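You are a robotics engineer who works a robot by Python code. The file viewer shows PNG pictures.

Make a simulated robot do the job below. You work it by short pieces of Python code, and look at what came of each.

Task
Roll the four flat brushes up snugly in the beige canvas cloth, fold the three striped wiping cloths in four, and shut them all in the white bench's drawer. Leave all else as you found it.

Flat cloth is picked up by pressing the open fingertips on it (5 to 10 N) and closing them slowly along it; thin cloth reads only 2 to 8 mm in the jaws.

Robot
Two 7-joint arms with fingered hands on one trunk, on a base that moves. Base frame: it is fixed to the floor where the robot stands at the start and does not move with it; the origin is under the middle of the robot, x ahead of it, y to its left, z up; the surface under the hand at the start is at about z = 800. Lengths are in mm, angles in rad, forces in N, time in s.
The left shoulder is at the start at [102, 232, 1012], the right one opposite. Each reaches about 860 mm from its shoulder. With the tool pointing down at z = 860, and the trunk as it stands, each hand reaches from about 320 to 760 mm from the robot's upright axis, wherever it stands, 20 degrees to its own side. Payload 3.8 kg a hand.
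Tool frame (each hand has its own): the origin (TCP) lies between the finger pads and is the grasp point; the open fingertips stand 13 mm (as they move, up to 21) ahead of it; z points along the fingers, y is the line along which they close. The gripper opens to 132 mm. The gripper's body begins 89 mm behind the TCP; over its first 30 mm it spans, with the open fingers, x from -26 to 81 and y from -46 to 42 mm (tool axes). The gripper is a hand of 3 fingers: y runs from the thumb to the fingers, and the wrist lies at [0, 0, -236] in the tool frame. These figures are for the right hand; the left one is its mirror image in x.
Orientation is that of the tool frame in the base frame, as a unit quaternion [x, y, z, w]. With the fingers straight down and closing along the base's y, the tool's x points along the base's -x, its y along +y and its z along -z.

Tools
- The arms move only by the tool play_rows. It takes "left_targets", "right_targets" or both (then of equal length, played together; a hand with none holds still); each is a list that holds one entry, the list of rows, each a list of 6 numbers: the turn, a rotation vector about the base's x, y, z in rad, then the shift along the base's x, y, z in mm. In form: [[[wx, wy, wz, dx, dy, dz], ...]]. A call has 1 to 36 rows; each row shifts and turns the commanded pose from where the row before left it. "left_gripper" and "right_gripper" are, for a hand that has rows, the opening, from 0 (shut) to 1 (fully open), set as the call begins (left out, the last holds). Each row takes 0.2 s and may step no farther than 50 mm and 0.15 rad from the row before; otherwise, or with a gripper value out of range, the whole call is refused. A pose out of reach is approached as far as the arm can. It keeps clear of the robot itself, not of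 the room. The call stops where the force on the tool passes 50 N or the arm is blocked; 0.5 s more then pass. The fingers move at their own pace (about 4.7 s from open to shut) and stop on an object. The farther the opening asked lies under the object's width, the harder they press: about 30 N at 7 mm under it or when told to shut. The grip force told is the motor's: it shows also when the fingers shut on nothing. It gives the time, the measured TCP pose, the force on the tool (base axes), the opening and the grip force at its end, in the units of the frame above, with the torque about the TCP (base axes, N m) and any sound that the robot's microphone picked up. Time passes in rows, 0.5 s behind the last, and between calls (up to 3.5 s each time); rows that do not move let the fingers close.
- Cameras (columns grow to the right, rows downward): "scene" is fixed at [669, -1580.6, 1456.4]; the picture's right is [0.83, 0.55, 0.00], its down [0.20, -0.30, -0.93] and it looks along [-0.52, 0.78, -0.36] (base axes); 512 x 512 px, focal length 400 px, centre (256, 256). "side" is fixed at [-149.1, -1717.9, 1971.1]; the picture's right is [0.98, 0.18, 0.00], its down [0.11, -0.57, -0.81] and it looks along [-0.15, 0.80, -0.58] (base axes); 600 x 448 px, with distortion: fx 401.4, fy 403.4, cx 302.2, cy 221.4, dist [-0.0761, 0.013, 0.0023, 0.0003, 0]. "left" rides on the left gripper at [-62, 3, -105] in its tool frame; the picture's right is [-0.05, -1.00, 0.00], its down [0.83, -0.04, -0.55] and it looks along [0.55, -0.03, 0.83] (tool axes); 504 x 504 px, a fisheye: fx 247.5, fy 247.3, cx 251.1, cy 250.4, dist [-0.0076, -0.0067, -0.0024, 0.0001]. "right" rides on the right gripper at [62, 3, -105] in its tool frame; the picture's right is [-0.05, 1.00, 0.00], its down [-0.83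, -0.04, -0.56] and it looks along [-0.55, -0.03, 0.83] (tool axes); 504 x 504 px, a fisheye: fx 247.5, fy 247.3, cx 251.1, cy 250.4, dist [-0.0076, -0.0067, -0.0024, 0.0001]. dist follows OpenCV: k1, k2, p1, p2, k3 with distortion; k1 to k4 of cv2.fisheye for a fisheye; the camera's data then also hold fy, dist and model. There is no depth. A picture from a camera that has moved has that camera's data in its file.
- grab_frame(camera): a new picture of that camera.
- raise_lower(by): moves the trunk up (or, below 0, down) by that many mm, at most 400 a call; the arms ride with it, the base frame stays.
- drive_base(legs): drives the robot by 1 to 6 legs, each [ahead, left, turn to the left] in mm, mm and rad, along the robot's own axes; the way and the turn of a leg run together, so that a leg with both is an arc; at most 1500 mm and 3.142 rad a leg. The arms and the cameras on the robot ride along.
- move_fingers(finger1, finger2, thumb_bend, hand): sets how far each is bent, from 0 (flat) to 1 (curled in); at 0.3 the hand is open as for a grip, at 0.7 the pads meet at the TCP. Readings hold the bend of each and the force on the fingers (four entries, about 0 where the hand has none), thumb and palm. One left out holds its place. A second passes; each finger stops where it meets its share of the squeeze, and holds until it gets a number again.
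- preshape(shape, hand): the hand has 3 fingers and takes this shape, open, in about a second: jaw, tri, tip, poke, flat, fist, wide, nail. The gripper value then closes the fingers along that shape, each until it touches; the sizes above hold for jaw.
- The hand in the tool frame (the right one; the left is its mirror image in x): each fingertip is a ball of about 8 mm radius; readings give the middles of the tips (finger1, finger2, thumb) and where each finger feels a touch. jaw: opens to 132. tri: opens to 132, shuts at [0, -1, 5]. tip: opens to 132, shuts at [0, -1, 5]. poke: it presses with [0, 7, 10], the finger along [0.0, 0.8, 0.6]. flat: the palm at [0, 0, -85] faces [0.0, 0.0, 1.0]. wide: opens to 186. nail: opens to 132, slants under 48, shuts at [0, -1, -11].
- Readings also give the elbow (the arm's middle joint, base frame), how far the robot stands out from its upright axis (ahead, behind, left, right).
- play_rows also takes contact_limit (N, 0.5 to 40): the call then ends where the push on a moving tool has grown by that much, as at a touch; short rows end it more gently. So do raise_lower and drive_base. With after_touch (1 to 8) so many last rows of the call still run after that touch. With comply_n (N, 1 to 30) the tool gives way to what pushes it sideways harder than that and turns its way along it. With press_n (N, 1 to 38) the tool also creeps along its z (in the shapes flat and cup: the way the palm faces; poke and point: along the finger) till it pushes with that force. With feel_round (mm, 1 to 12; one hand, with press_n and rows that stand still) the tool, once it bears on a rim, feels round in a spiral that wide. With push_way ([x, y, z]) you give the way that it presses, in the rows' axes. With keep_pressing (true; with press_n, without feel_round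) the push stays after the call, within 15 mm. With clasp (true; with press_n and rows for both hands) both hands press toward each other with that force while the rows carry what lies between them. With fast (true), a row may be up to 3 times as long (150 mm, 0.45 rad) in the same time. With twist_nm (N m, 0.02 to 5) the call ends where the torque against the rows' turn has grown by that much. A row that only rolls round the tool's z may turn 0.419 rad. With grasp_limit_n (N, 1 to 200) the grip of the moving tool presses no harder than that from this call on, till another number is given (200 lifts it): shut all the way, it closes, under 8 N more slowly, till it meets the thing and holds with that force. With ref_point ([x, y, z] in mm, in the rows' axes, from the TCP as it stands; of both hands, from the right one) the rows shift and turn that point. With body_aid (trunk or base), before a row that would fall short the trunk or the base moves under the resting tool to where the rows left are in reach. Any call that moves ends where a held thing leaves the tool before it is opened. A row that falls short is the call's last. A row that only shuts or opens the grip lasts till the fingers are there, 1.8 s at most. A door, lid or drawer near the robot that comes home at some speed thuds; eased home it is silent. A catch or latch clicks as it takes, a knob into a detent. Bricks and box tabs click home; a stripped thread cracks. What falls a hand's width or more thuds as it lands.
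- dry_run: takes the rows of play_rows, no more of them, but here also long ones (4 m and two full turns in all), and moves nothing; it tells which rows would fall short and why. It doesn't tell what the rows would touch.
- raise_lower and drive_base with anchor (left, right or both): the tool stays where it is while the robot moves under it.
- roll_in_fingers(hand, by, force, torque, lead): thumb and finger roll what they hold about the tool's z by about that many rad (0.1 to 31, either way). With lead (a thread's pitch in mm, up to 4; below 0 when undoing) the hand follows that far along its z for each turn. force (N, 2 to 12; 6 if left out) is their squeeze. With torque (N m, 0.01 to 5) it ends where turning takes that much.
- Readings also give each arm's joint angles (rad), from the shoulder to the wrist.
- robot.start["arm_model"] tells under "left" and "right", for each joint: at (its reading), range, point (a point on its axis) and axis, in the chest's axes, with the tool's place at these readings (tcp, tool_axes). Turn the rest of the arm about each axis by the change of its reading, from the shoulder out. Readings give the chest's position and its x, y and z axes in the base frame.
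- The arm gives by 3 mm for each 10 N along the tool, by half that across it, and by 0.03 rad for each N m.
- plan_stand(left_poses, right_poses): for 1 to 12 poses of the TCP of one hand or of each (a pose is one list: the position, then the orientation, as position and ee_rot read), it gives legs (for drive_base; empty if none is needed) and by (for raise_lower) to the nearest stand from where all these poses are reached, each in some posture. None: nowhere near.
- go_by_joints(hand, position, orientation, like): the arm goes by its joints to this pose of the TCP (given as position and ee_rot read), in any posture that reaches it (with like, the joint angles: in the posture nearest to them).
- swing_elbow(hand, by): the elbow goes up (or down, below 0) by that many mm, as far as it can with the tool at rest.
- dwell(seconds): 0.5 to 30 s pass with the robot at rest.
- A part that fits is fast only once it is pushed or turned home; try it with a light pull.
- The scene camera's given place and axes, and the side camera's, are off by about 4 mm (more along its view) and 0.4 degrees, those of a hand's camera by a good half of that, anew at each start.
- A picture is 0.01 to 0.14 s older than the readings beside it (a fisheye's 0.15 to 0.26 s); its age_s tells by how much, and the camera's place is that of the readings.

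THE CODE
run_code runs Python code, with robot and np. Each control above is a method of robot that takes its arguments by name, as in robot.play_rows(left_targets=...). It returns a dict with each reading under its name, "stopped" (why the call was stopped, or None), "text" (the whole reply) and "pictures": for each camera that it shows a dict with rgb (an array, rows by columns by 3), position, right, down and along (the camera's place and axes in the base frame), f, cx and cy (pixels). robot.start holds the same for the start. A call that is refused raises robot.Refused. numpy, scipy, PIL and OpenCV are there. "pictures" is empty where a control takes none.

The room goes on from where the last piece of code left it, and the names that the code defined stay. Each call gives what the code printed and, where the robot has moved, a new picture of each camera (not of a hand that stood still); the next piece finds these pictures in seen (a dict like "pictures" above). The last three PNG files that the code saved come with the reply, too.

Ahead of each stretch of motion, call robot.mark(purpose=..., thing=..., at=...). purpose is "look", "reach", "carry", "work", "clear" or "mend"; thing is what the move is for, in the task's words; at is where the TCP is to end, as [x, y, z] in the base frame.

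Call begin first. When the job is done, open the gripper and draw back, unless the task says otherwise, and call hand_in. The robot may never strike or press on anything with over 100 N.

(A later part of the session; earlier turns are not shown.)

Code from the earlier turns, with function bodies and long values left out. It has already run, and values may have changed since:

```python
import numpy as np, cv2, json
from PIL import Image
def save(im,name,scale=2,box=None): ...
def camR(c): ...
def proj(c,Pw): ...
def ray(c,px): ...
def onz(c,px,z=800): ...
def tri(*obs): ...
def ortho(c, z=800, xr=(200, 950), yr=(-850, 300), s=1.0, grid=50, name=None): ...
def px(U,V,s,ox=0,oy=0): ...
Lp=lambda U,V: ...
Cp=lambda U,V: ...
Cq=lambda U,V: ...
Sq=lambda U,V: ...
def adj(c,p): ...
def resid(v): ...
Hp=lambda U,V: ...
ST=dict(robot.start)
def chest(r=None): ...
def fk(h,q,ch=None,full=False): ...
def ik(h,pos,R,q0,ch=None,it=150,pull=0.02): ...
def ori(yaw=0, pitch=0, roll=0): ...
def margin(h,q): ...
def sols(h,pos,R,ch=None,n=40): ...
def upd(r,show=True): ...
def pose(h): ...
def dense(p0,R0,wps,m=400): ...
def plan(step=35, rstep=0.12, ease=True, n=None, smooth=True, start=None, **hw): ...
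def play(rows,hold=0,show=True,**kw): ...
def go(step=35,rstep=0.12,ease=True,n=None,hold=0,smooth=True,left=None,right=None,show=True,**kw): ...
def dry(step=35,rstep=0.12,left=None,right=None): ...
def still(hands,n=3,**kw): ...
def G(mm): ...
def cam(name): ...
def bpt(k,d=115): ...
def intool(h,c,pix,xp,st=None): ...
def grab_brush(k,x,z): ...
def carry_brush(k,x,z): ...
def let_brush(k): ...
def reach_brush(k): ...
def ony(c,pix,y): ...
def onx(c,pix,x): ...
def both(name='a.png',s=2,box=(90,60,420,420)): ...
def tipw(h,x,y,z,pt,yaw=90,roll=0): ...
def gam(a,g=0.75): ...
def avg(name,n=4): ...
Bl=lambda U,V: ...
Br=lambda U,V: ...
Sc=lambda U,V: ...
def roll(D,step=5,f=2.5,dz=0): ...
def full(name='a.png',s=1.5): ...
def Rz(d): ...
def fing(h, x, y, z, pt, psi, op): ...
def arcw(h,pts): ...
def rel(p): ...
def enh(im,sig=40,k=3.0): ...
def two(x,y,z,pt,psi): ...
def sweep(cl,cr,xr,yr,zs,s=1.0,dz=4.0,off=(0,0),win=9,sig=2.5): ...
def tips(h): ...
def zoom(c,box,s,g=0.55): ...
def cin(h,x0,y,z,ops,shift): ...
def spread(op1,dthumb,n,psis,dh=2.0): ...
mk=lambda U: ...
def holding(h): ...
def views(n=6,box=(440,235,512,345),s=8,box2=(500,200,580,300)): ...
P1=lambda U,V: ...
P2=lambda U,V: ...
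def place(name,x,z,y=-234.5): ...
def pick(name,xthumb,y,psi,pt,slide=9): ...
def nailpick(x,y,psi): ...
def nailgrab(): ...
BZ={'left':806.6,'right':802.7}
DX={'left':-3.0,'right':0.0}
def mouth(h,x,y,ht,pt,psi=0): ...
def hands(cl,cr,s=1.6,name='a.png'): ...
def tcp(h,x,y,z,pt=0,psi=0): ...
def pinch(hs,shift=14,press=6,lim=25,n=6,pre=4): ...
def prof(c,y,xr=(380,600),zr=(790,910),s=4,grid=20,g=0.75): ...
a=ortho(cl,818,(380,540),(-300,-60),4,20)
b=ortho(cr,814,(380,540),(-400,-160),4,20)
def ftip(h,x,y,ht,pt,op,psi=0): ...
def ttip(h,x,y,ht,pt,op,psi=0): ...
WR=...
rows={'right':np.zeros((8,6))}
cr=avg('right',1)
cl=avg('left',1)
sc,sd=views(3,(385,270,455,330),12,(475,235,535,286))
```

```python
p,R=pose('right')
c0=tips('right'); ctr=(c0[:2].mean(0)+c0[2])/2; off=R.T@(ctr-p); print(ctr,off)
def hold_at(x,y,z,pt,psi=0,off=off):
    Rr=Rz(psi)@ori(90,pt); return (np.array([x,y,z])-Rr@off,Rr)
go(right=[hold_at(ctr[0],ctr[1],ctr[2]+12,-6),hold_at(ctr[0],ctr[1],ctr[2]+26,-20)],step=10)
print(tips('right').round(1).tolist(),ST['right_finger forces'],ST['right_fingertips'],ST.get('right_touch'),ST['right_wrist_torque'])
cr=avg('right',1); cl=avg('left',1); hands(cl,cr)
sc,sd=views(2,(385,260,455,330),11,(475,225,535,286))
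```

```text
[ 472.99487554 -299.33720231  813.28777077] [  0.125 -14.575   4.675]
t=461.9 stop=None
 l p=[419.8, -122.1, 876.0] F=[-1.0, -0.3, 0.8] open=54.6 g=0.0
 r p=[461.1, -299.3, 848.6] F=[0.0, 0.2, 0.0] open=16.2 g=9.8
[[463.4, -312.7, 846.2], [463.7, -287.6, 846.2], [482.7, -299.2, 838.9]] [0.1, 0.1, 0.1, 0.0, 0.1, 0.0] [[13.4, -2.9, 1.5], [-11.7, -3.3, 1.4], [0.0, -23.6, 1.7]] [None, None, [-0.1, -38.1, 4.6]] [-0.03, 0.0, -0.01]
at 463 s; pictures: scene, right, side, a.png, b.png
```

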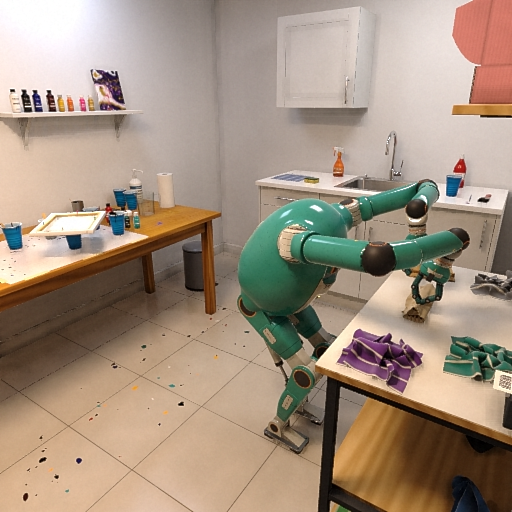

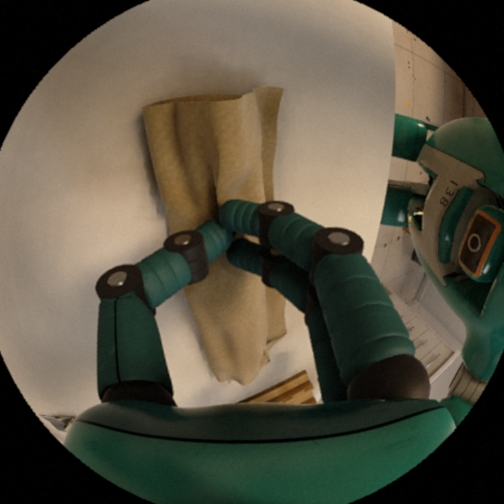

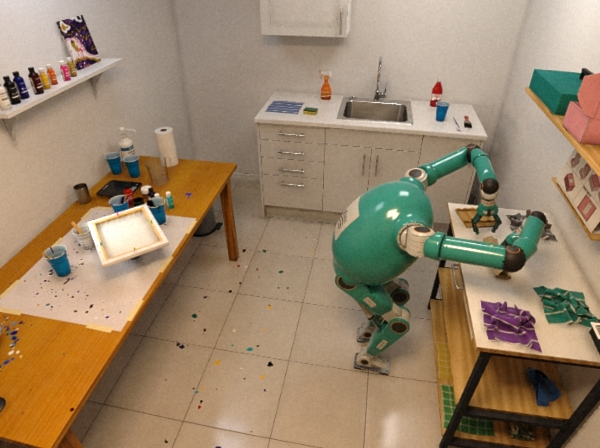

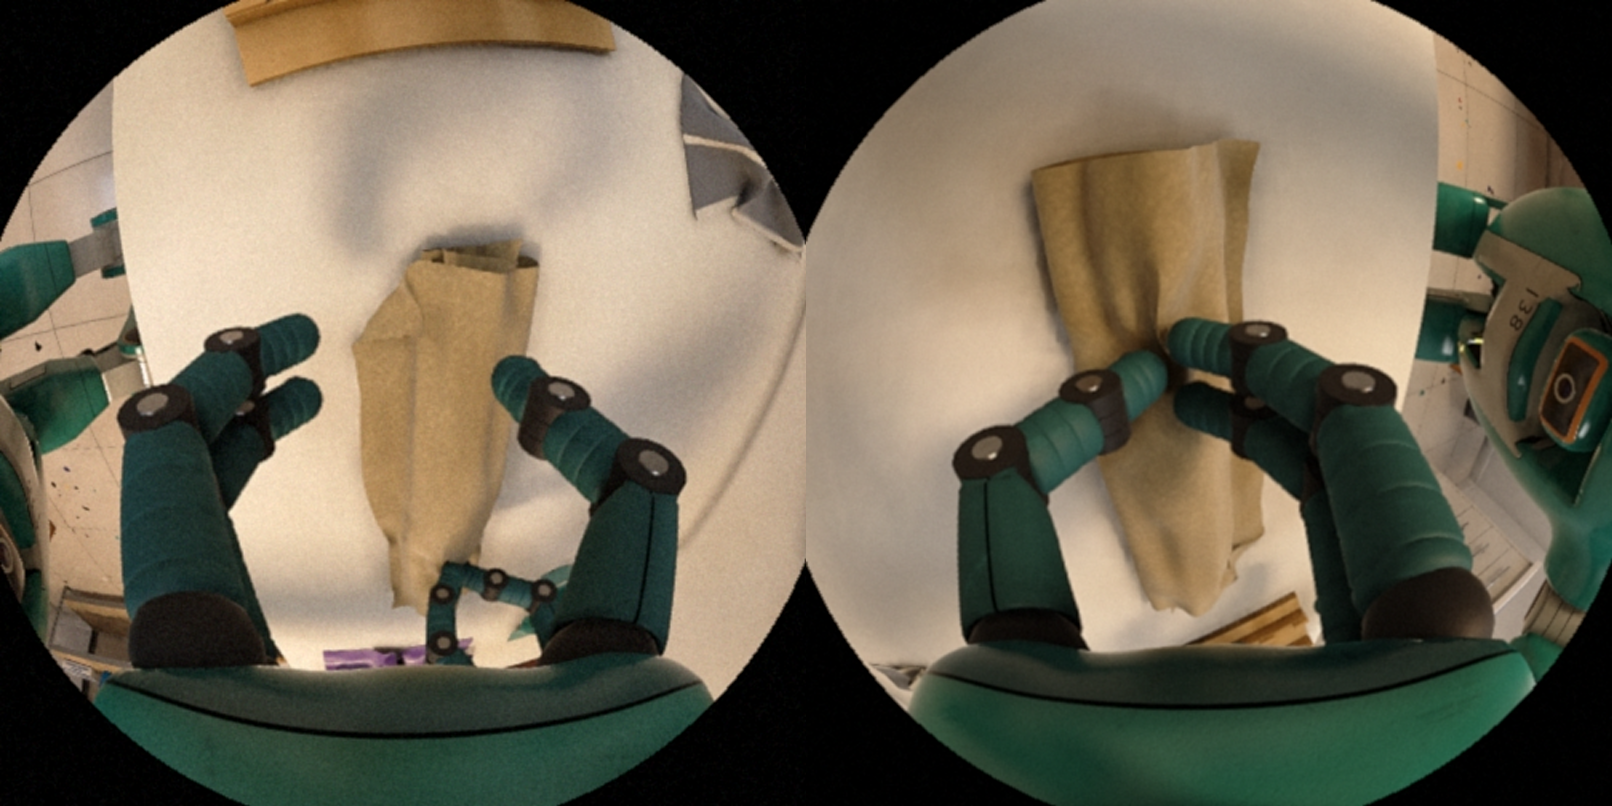

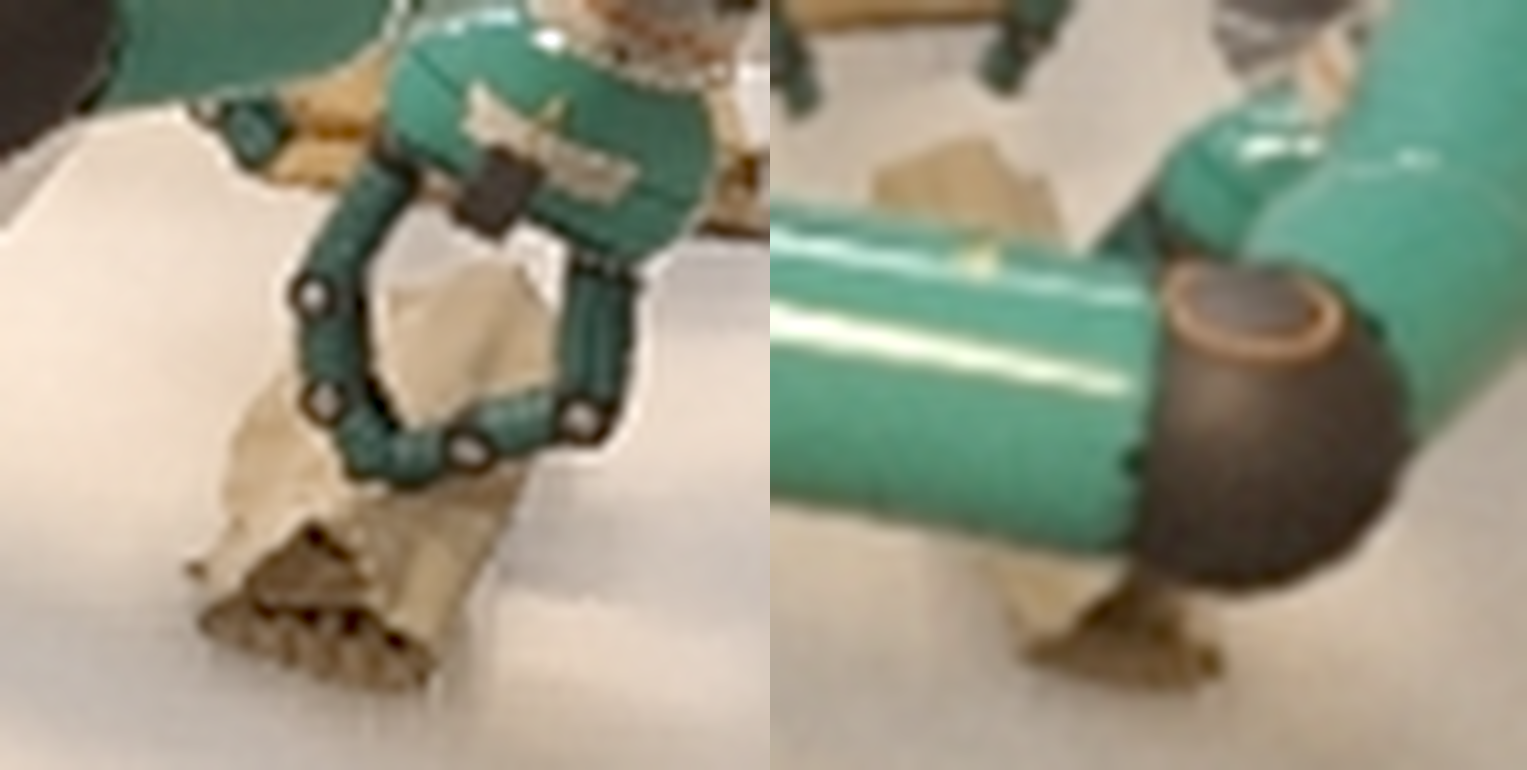

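```python
robot.mark(purpose='mend',thing='canvas roll',at=[466,-299,858])
go(right=[tcp('right',466,-299,858,0)],left=[tcp('left',458,-160,866,0)],n=12,right_gripper=G(92),left_gripper=G(90))
cr=avg('right',2); cl=avg('left',2); hands(cl,cr)
sc=avg('scene',4); sd=avg('side',4)
Image.fromarray(np.hstack([prof(sc,-372,xr=(360,580),zr=(790,900)),prof(sd,-372,xr=(360,580),zr=(790,900))])).save('b.png')
a=ortho(cl,818,(380,540),(-300,-60),4,20); b=ortho(cr,814,(380,540),(-400,-160),4,20)
Image.fromarray(np.vstack([a,b])).save('c.png')
```

```text
t=465.5 stop=None
 l p=[458.1, -160.8, 866.4] F=[-0.4, 0.1, 0.7] open=88.2 g=0.1
 r p=[466.0, -299.5, 858.1] F=[-0.1, 0.4, 0.0] open=89.8 g=0.2
at 465 s; pictures: scene, right, left, side, a.png, b.png, c.png
```

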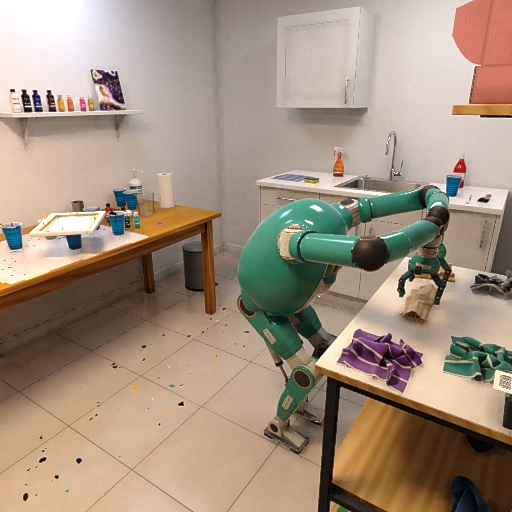

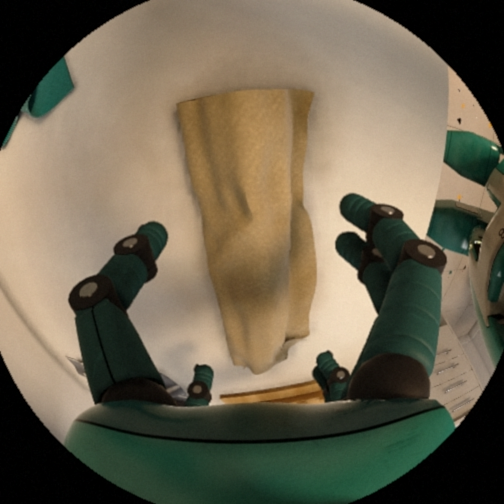

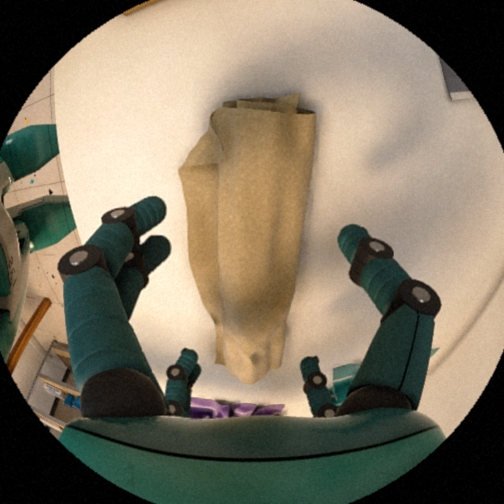

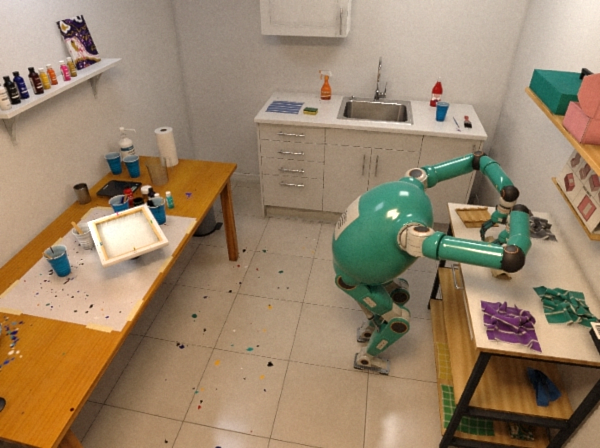

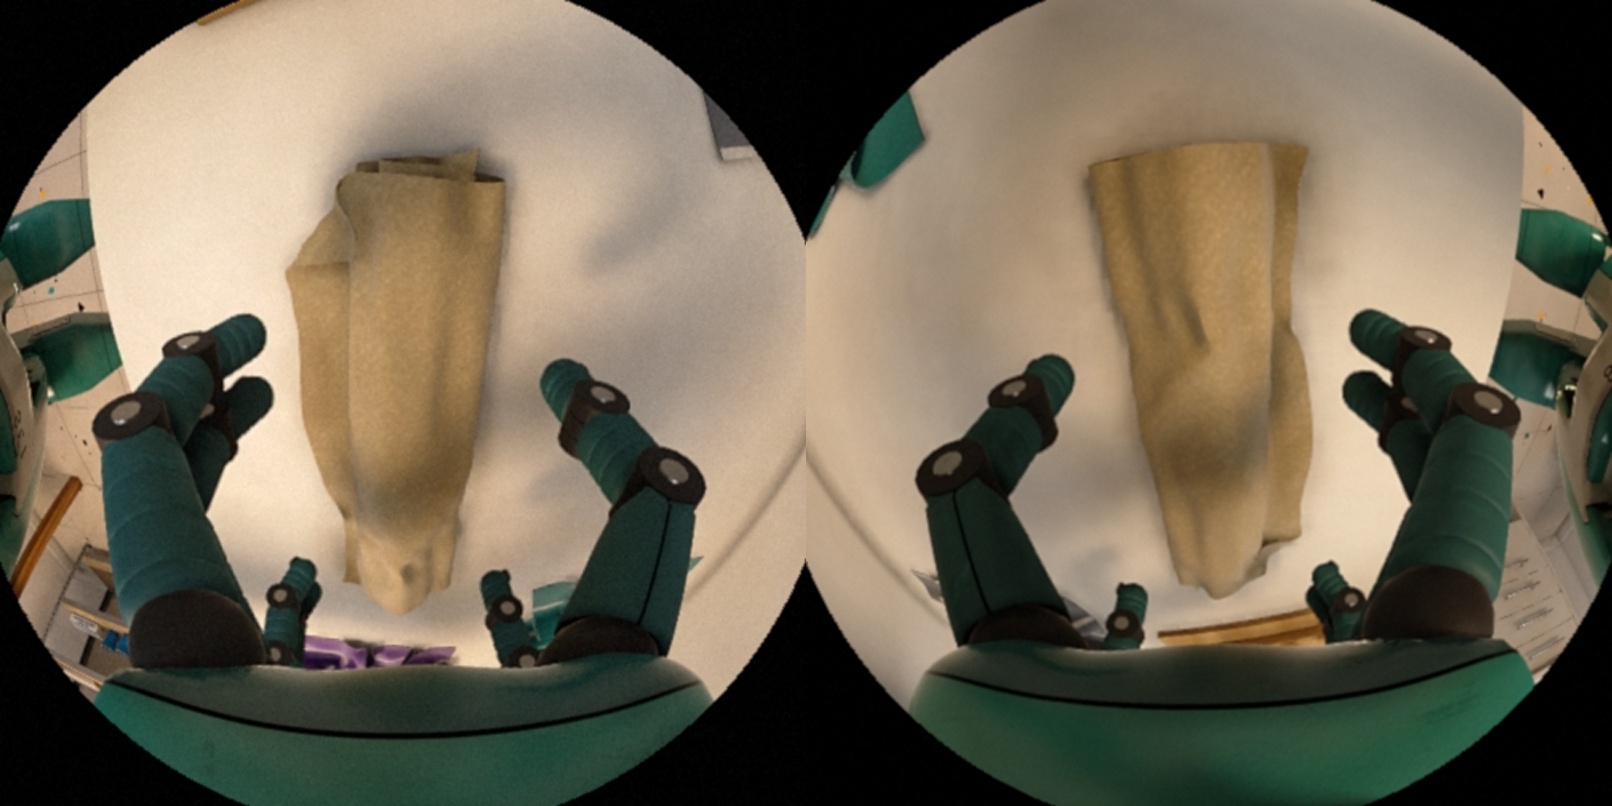

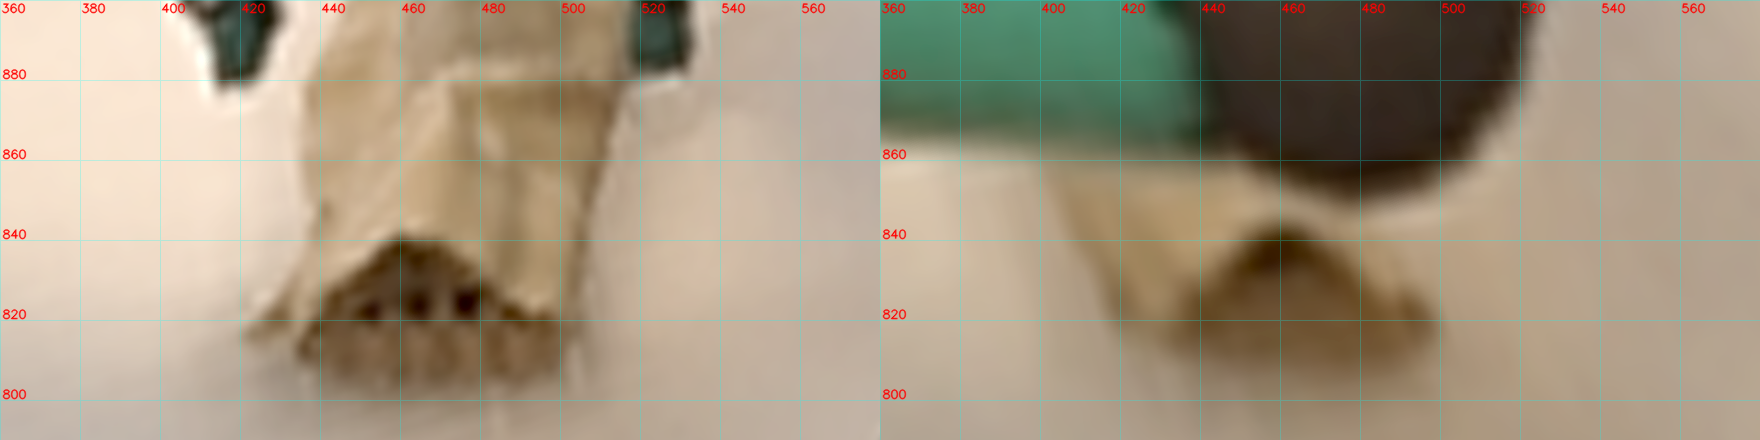

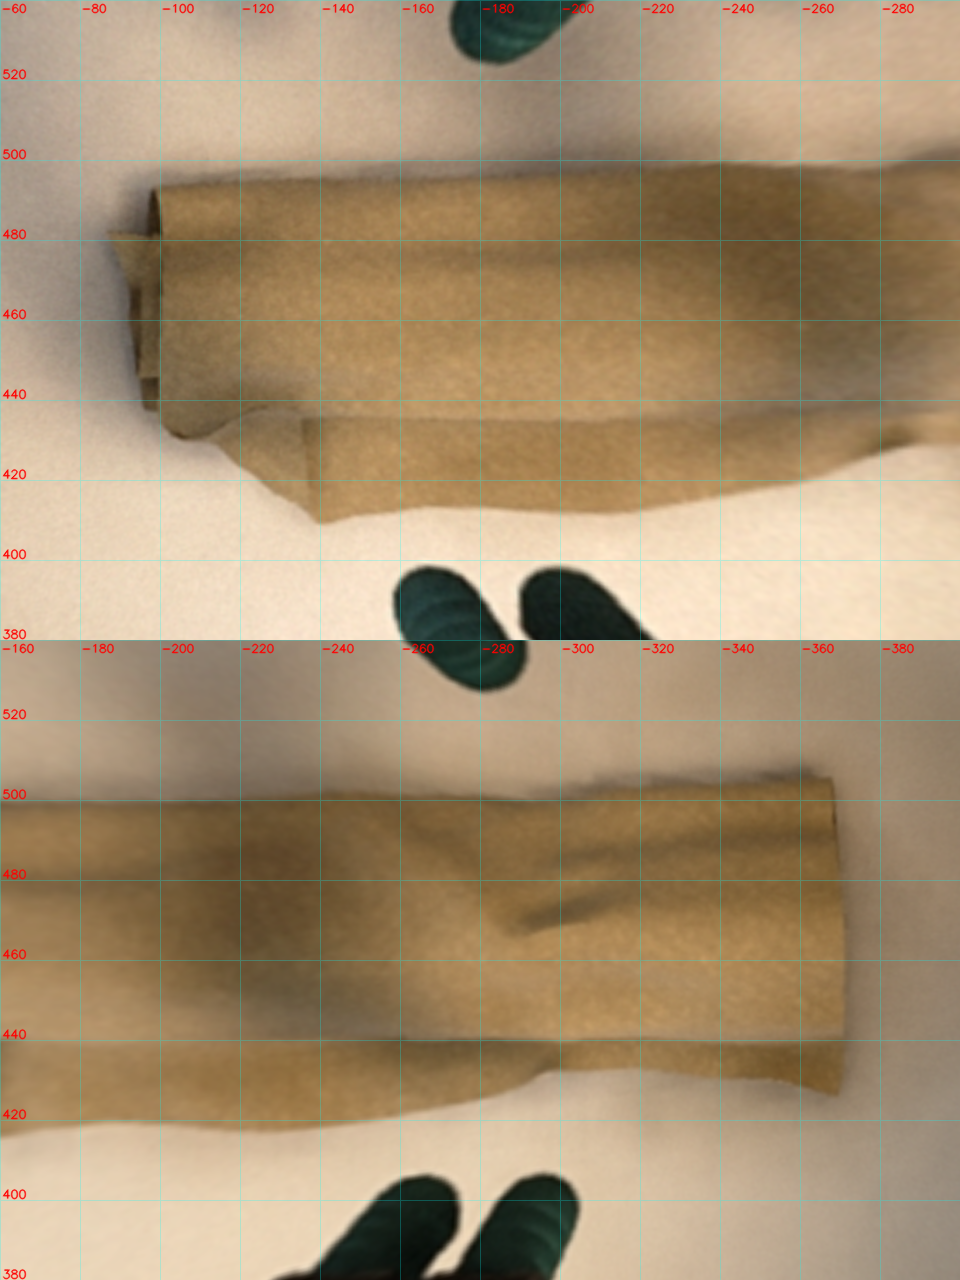

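```python
robot.mark(purpose='work',thing='canvas roll, scooped to tuck the edge under',at=[469,-299,816])
go(right=[tcp('right',469,-299,836),tcp('right',469,-299,817.5)],left=[tcp('left',463.5,-162,842),tcp('left',463.5,-162,822)],step=14,right_gripper=G(76),left_gripper=G(75))
still('right',3,press_n=8,show=False); print(tips('right').round(1).tolist(),ST['right_force'])
still('right',10,press_n=8,right_gripper=0,grasp_limit_n=30)
print(tips('right').round(1).tolist(),ST['right_finger forces'],ST['right_fingertips'],ST.get('right_touch'))
cr=avg('right',1); cl=avg('left',1); hands(cl,cr)
sc,sd=views(2,(385,265,455,330),11,(475,230,535,286))
```

```text
t=467.0 stop=None
 l p=[463.5, -161.2, 821.8] F=[0.0, 0.1, 1.0] open=74.1 g=0.1
 r p=[469.4, -299.0, 816.5] F=[-0.3, 0.4, 0.1] open=76.2 g=0.0
[[423.9, -310.4, 810.6], [423.0, -287.0, 809.7], [516.9, -298.8, 811.2]] [0.0, -1.0, 8.9]
t=473.7 stop=None
 l p=[465.1, -162.2, 825.4] F=[4.1, -0.4, 7.0] open=76.7 g=0.0
 r p=[468.5, -298.7, 815.0] F=[-2.8, -0.7, 9.1] open=44.0 g=30.2
[[438.9, -310.1, 809.9], [440.1, -286.3, 809.2], [497.5, -299.4, 813.1]] [5.2, 7.0, 0.1, 0.0, 10.5, 0.0] [[11.7, 29.5, 5.1], [-12.1, 28.5, 5.8], [0.4, -29.0, 1.9]] [[12.8, 25.9, 9.0], [-10.7, 27.4, 11.5], [-0.4, -24.3, 5.4]]
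at 479 s; pictures: scene, right, left, side, a.png, b.png
```

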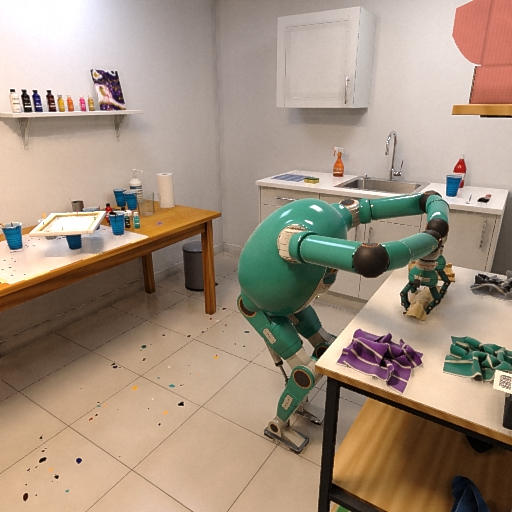

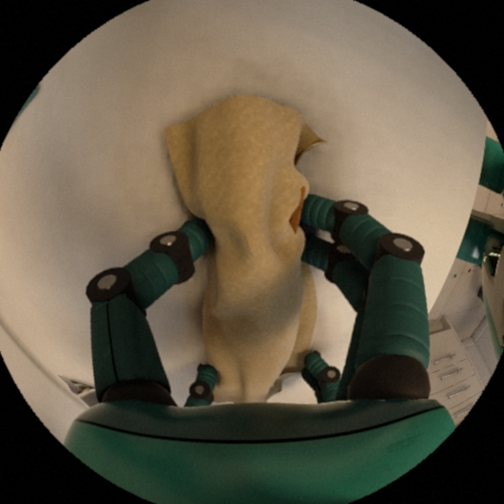

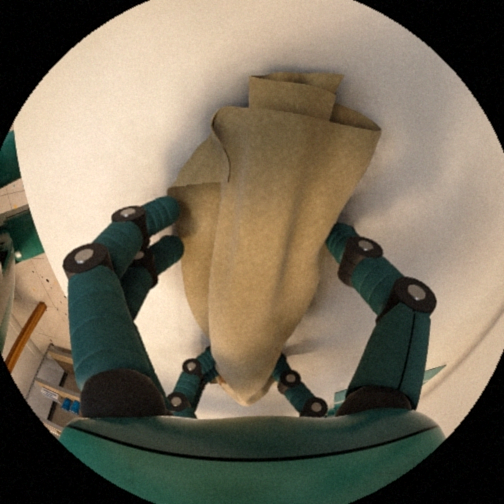

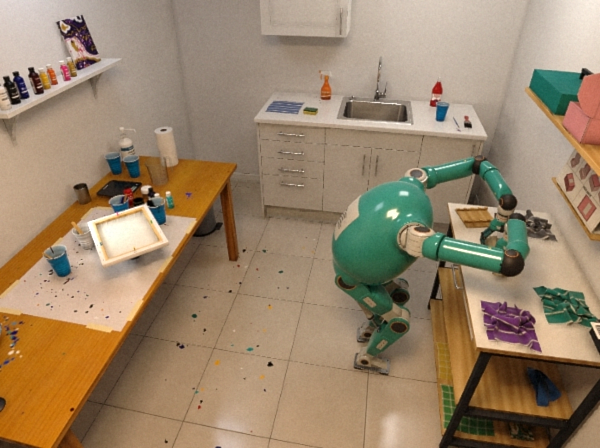

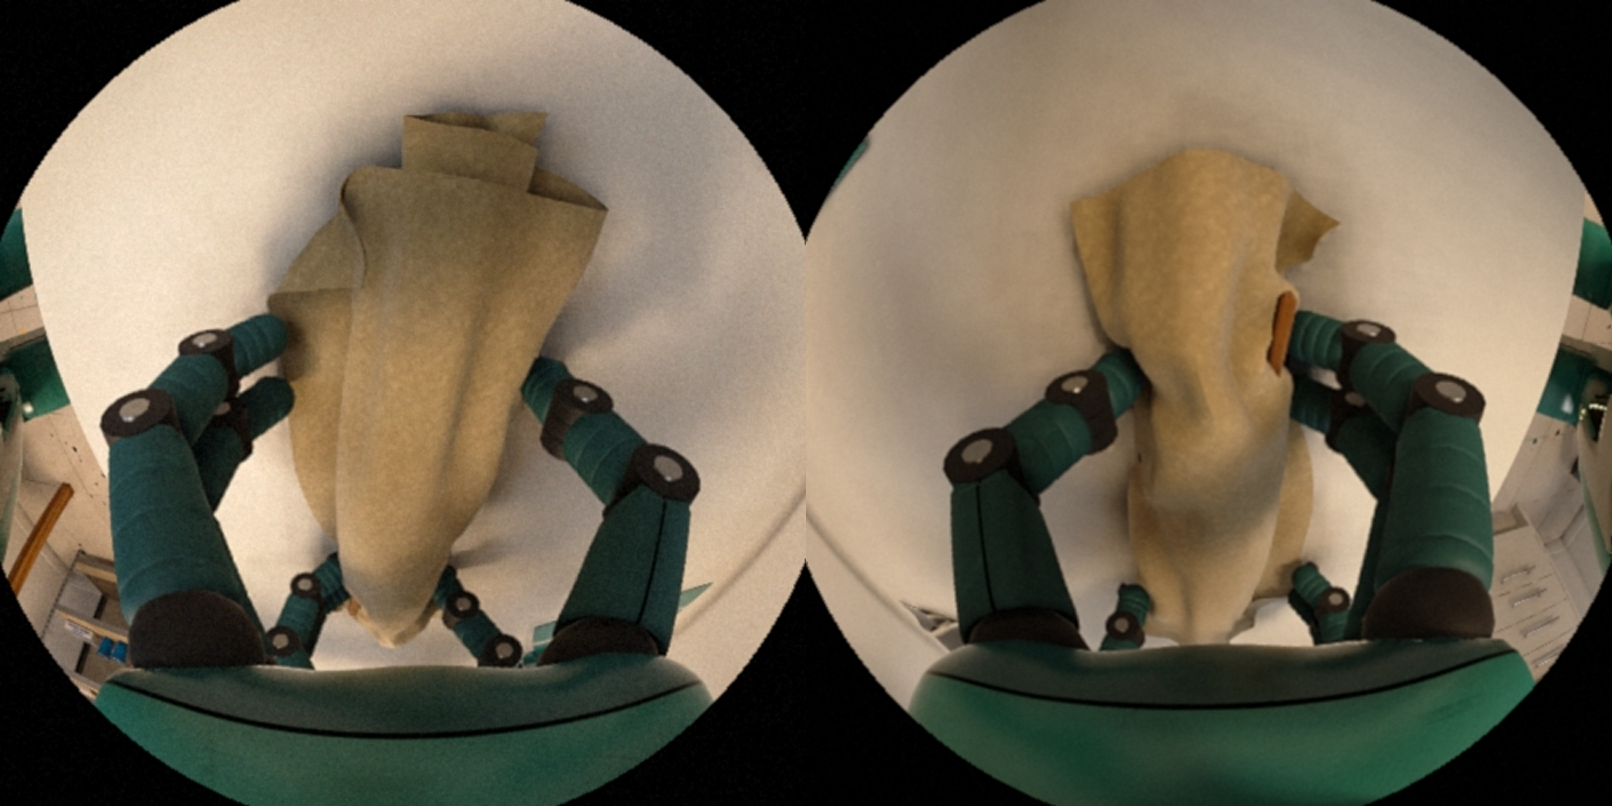

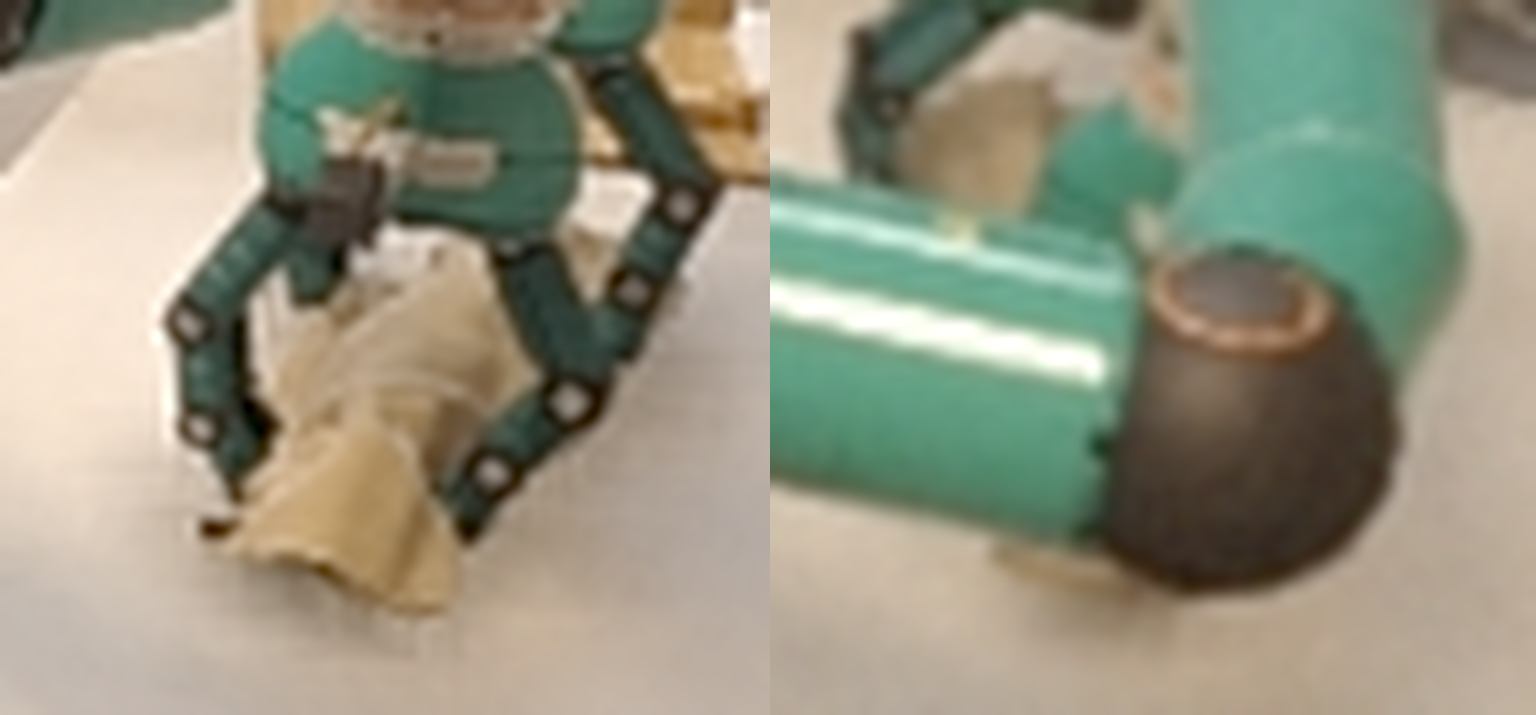

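```python
robot.mark(purpose='mend',thing='canvas roll',at=[468,-299,875])
go(right=[tcp('right',468.5,-299,818)],left=[tcp('left',465,-162,830)],n=5,ease=False,right_gripper=G(80),left_gripper=G(90))
go(right=[tcp('right',468.5,-305,878)],left=[tcp('left',465,-150,882)],step=20)
cr=avg('right',2); cl=avg('left',2); hands(cl,cr)
sc=avg('scene',4); sd=avg('side',4)
Image.fromarray(np.hstack([prof(sc,-372,xr=(360,580),zr=(790,900)),prof(sd,-372,xr=(360,580),zr=(790,900))])).save('b.png')
a=ortho(cl,818,(380,560),(-300,-40),3.6,20); b=ortho(cr,814,(380,560),(-400,-140),3.6,20)
Image.fromarray(np.vstack([a,b])).save('c.png')
```

```text
t=481.9 stop=None
 l p=[462.8, -161.6, 826.1] F=[-0.6, -0.3, 0.3] open=89.9 g=0.1
 r p=[469.9, -299.2, 815.3] F=[0.0, 0.3, 2.8] open=82.6 g=27.7
t=482.5 stop=stopped in row 2 (right hand): the held thing left the tool; the commanded pose is now the measured one
 l p=[463.9, -159.7, 835.5] F=[-1.0, 0.0, 0.6] open=89.9 g=0.2
 r p=[468.7, -300.6, 823.7] F=[-0.3, 0.2, -0.2] open=82.3 g=0.1
at 483 s; pictures: scene, right, left, side, a.png, b.png, c.png
```

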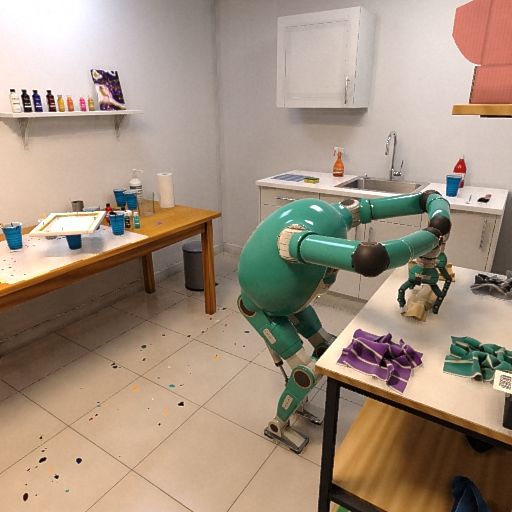

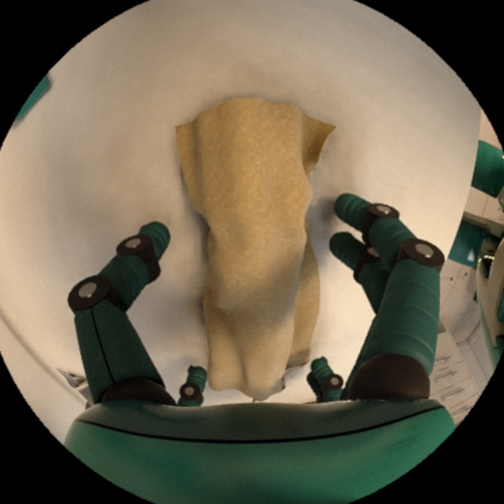

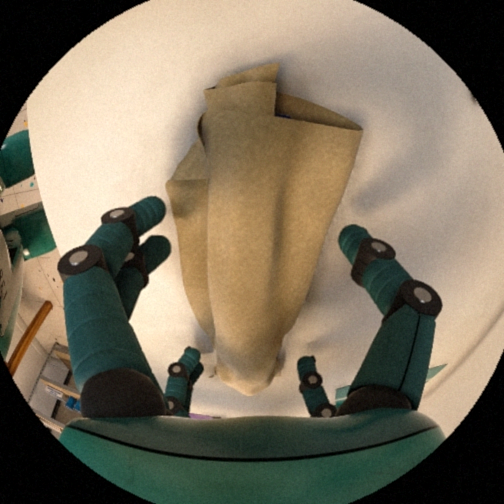

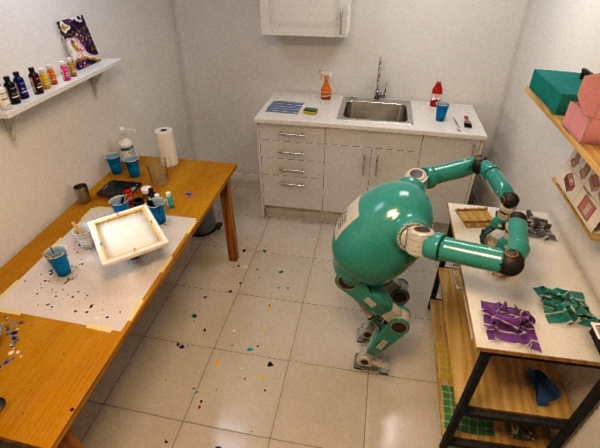

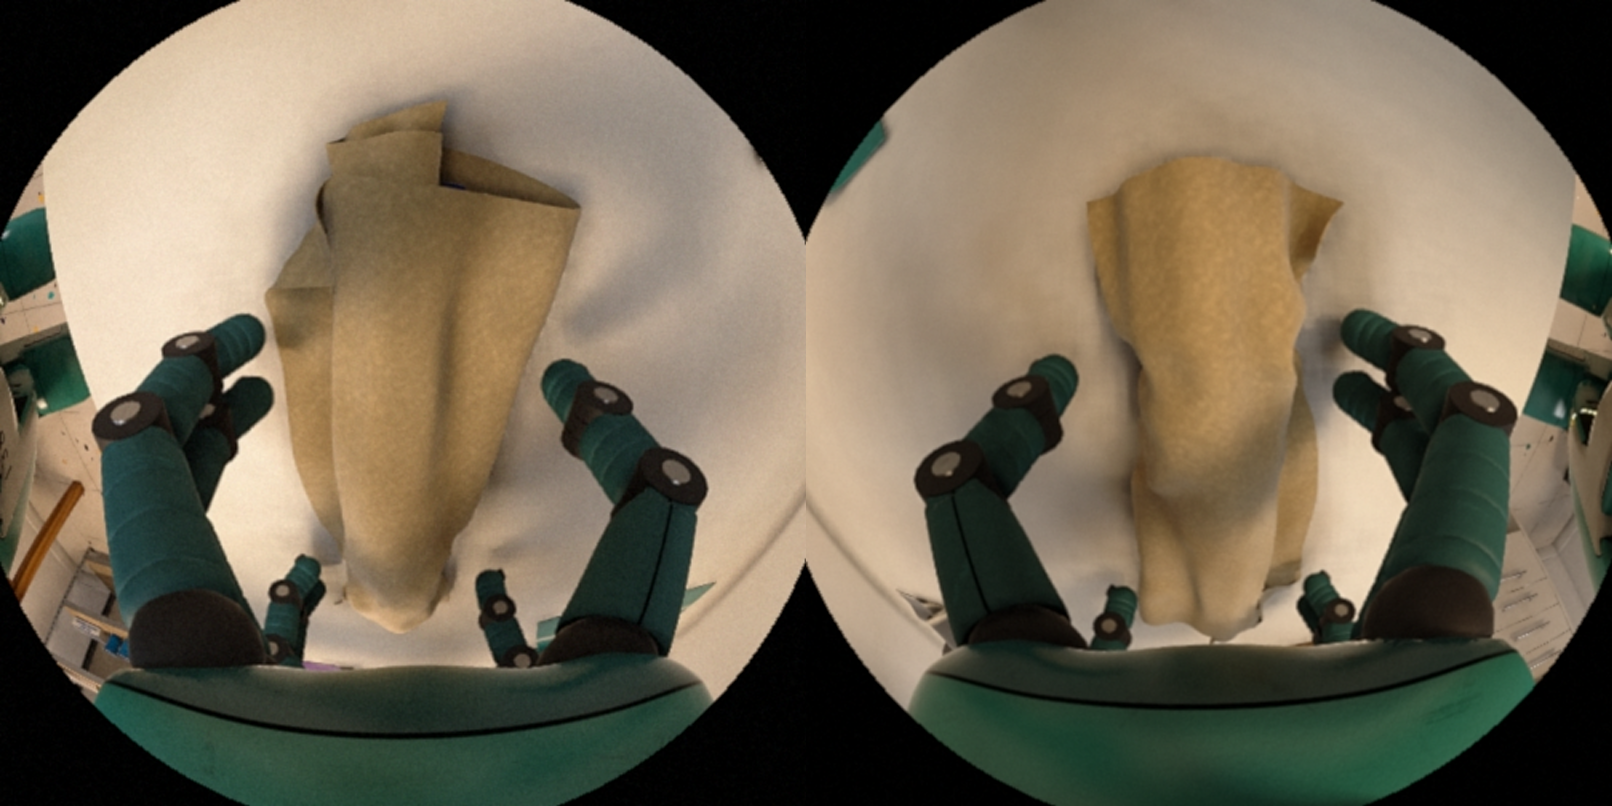

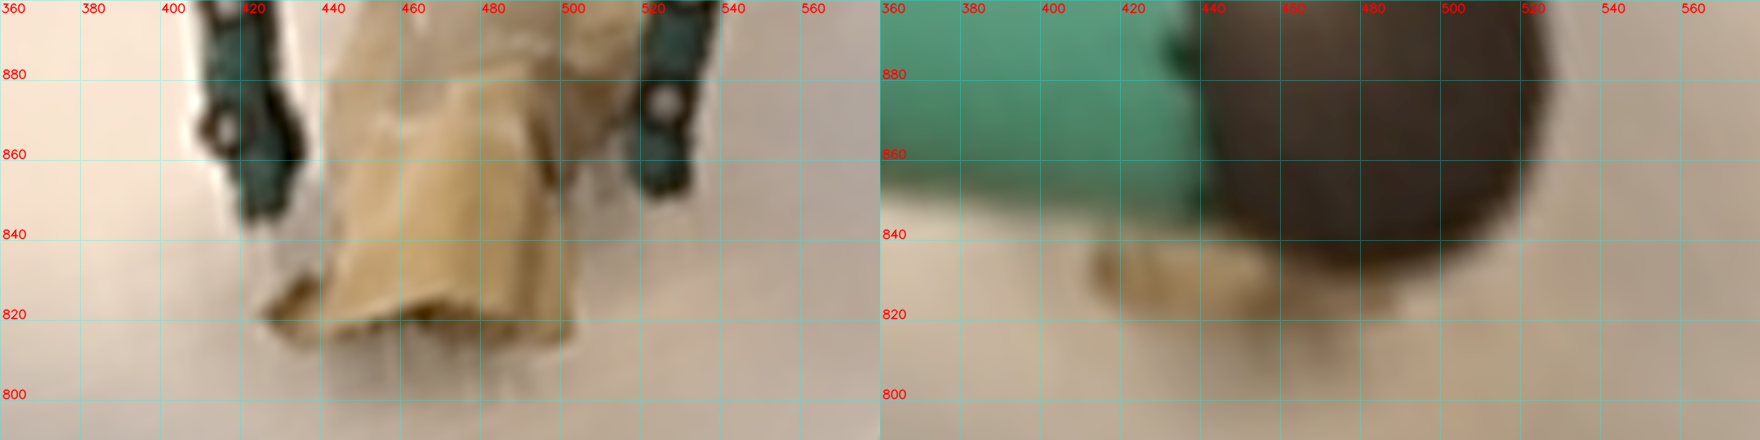

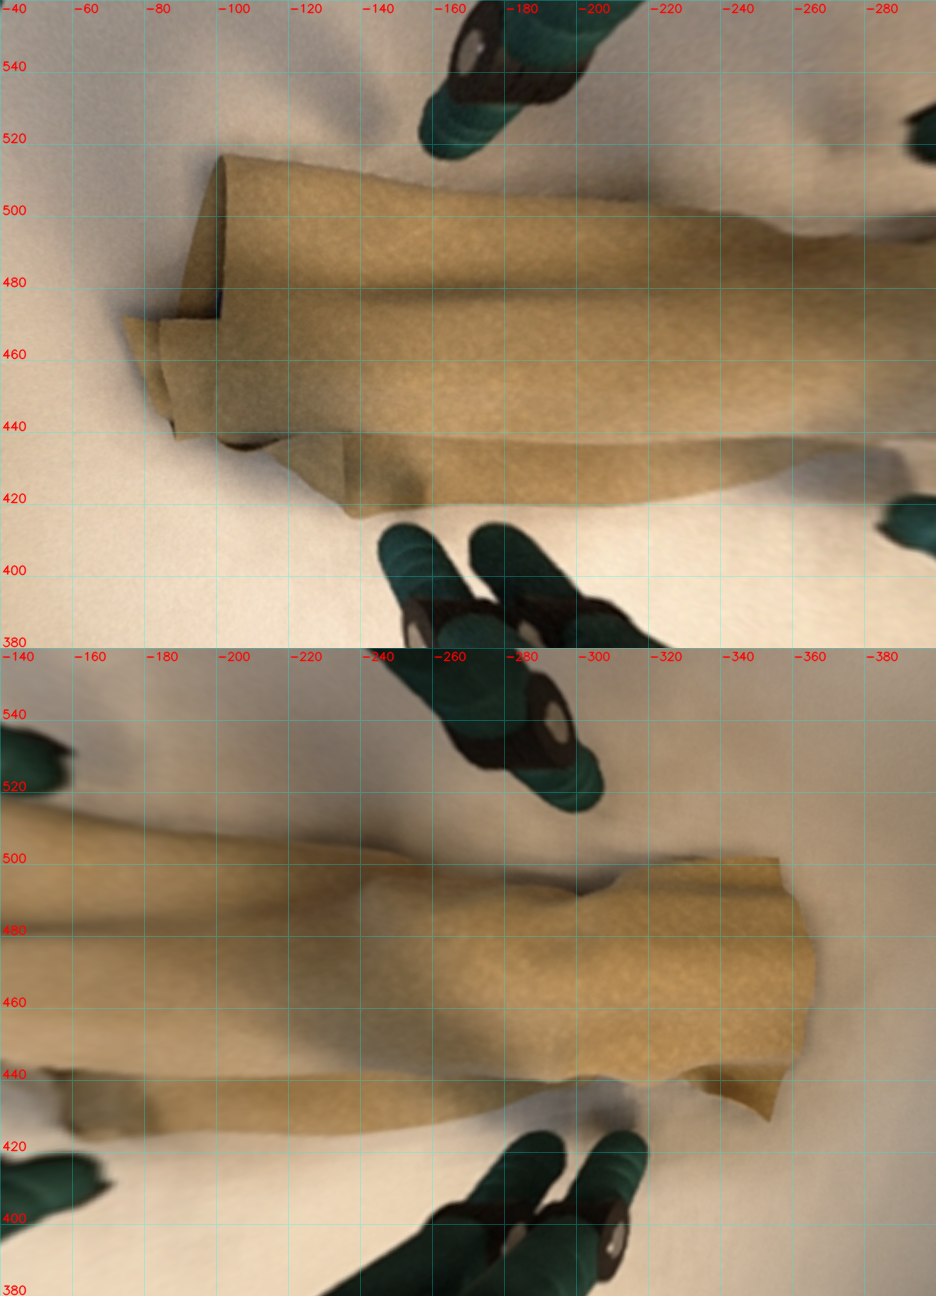

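```python
cl_a=cl; cr_a=cr
robot.mark(purpose='mend',thing='inner hem of the canvas roll',at=[455,-75,875])
go(right=[tcp('right',466,-298,866),tcp('right',430,-245,885,20)],left=[tcp('left',462,-150,872),tcp('left',455,-62,880)],step=22,left_gripper=G(50),right_gripper=G(50))
cr=avg('right',2); cl=avg('left',2); hands(cl,cr)
Image.fromarray(np.hstack([zoom(cl_a,(150,40,380,230),4,0.7),zoom(cl,(150,170,380,360),4,0.7)])).save('b.png')
sc=avg('scene',4); sd=avg('side',4)
Image.fromarray(np.hstack([zoom(sc,(385,265,455,330),11,0.7),zoom(sd,(475,230,535,290),11.92,0.7)[:715]])).save('c.png')
```

```text
t=484.8 stop=None
 l p=[454.4, -61.9, 880.0] F=[-0.6, -0.3, 0.3] open=50.0 g=0.1
 r p=[430.0, -244.8, 884.7] F=[-0.1, 0.3, -0.1] open=49.6 g=0.2
at 485 s; pictures: scene, right, left, side, a.png, b.png, c.png
```

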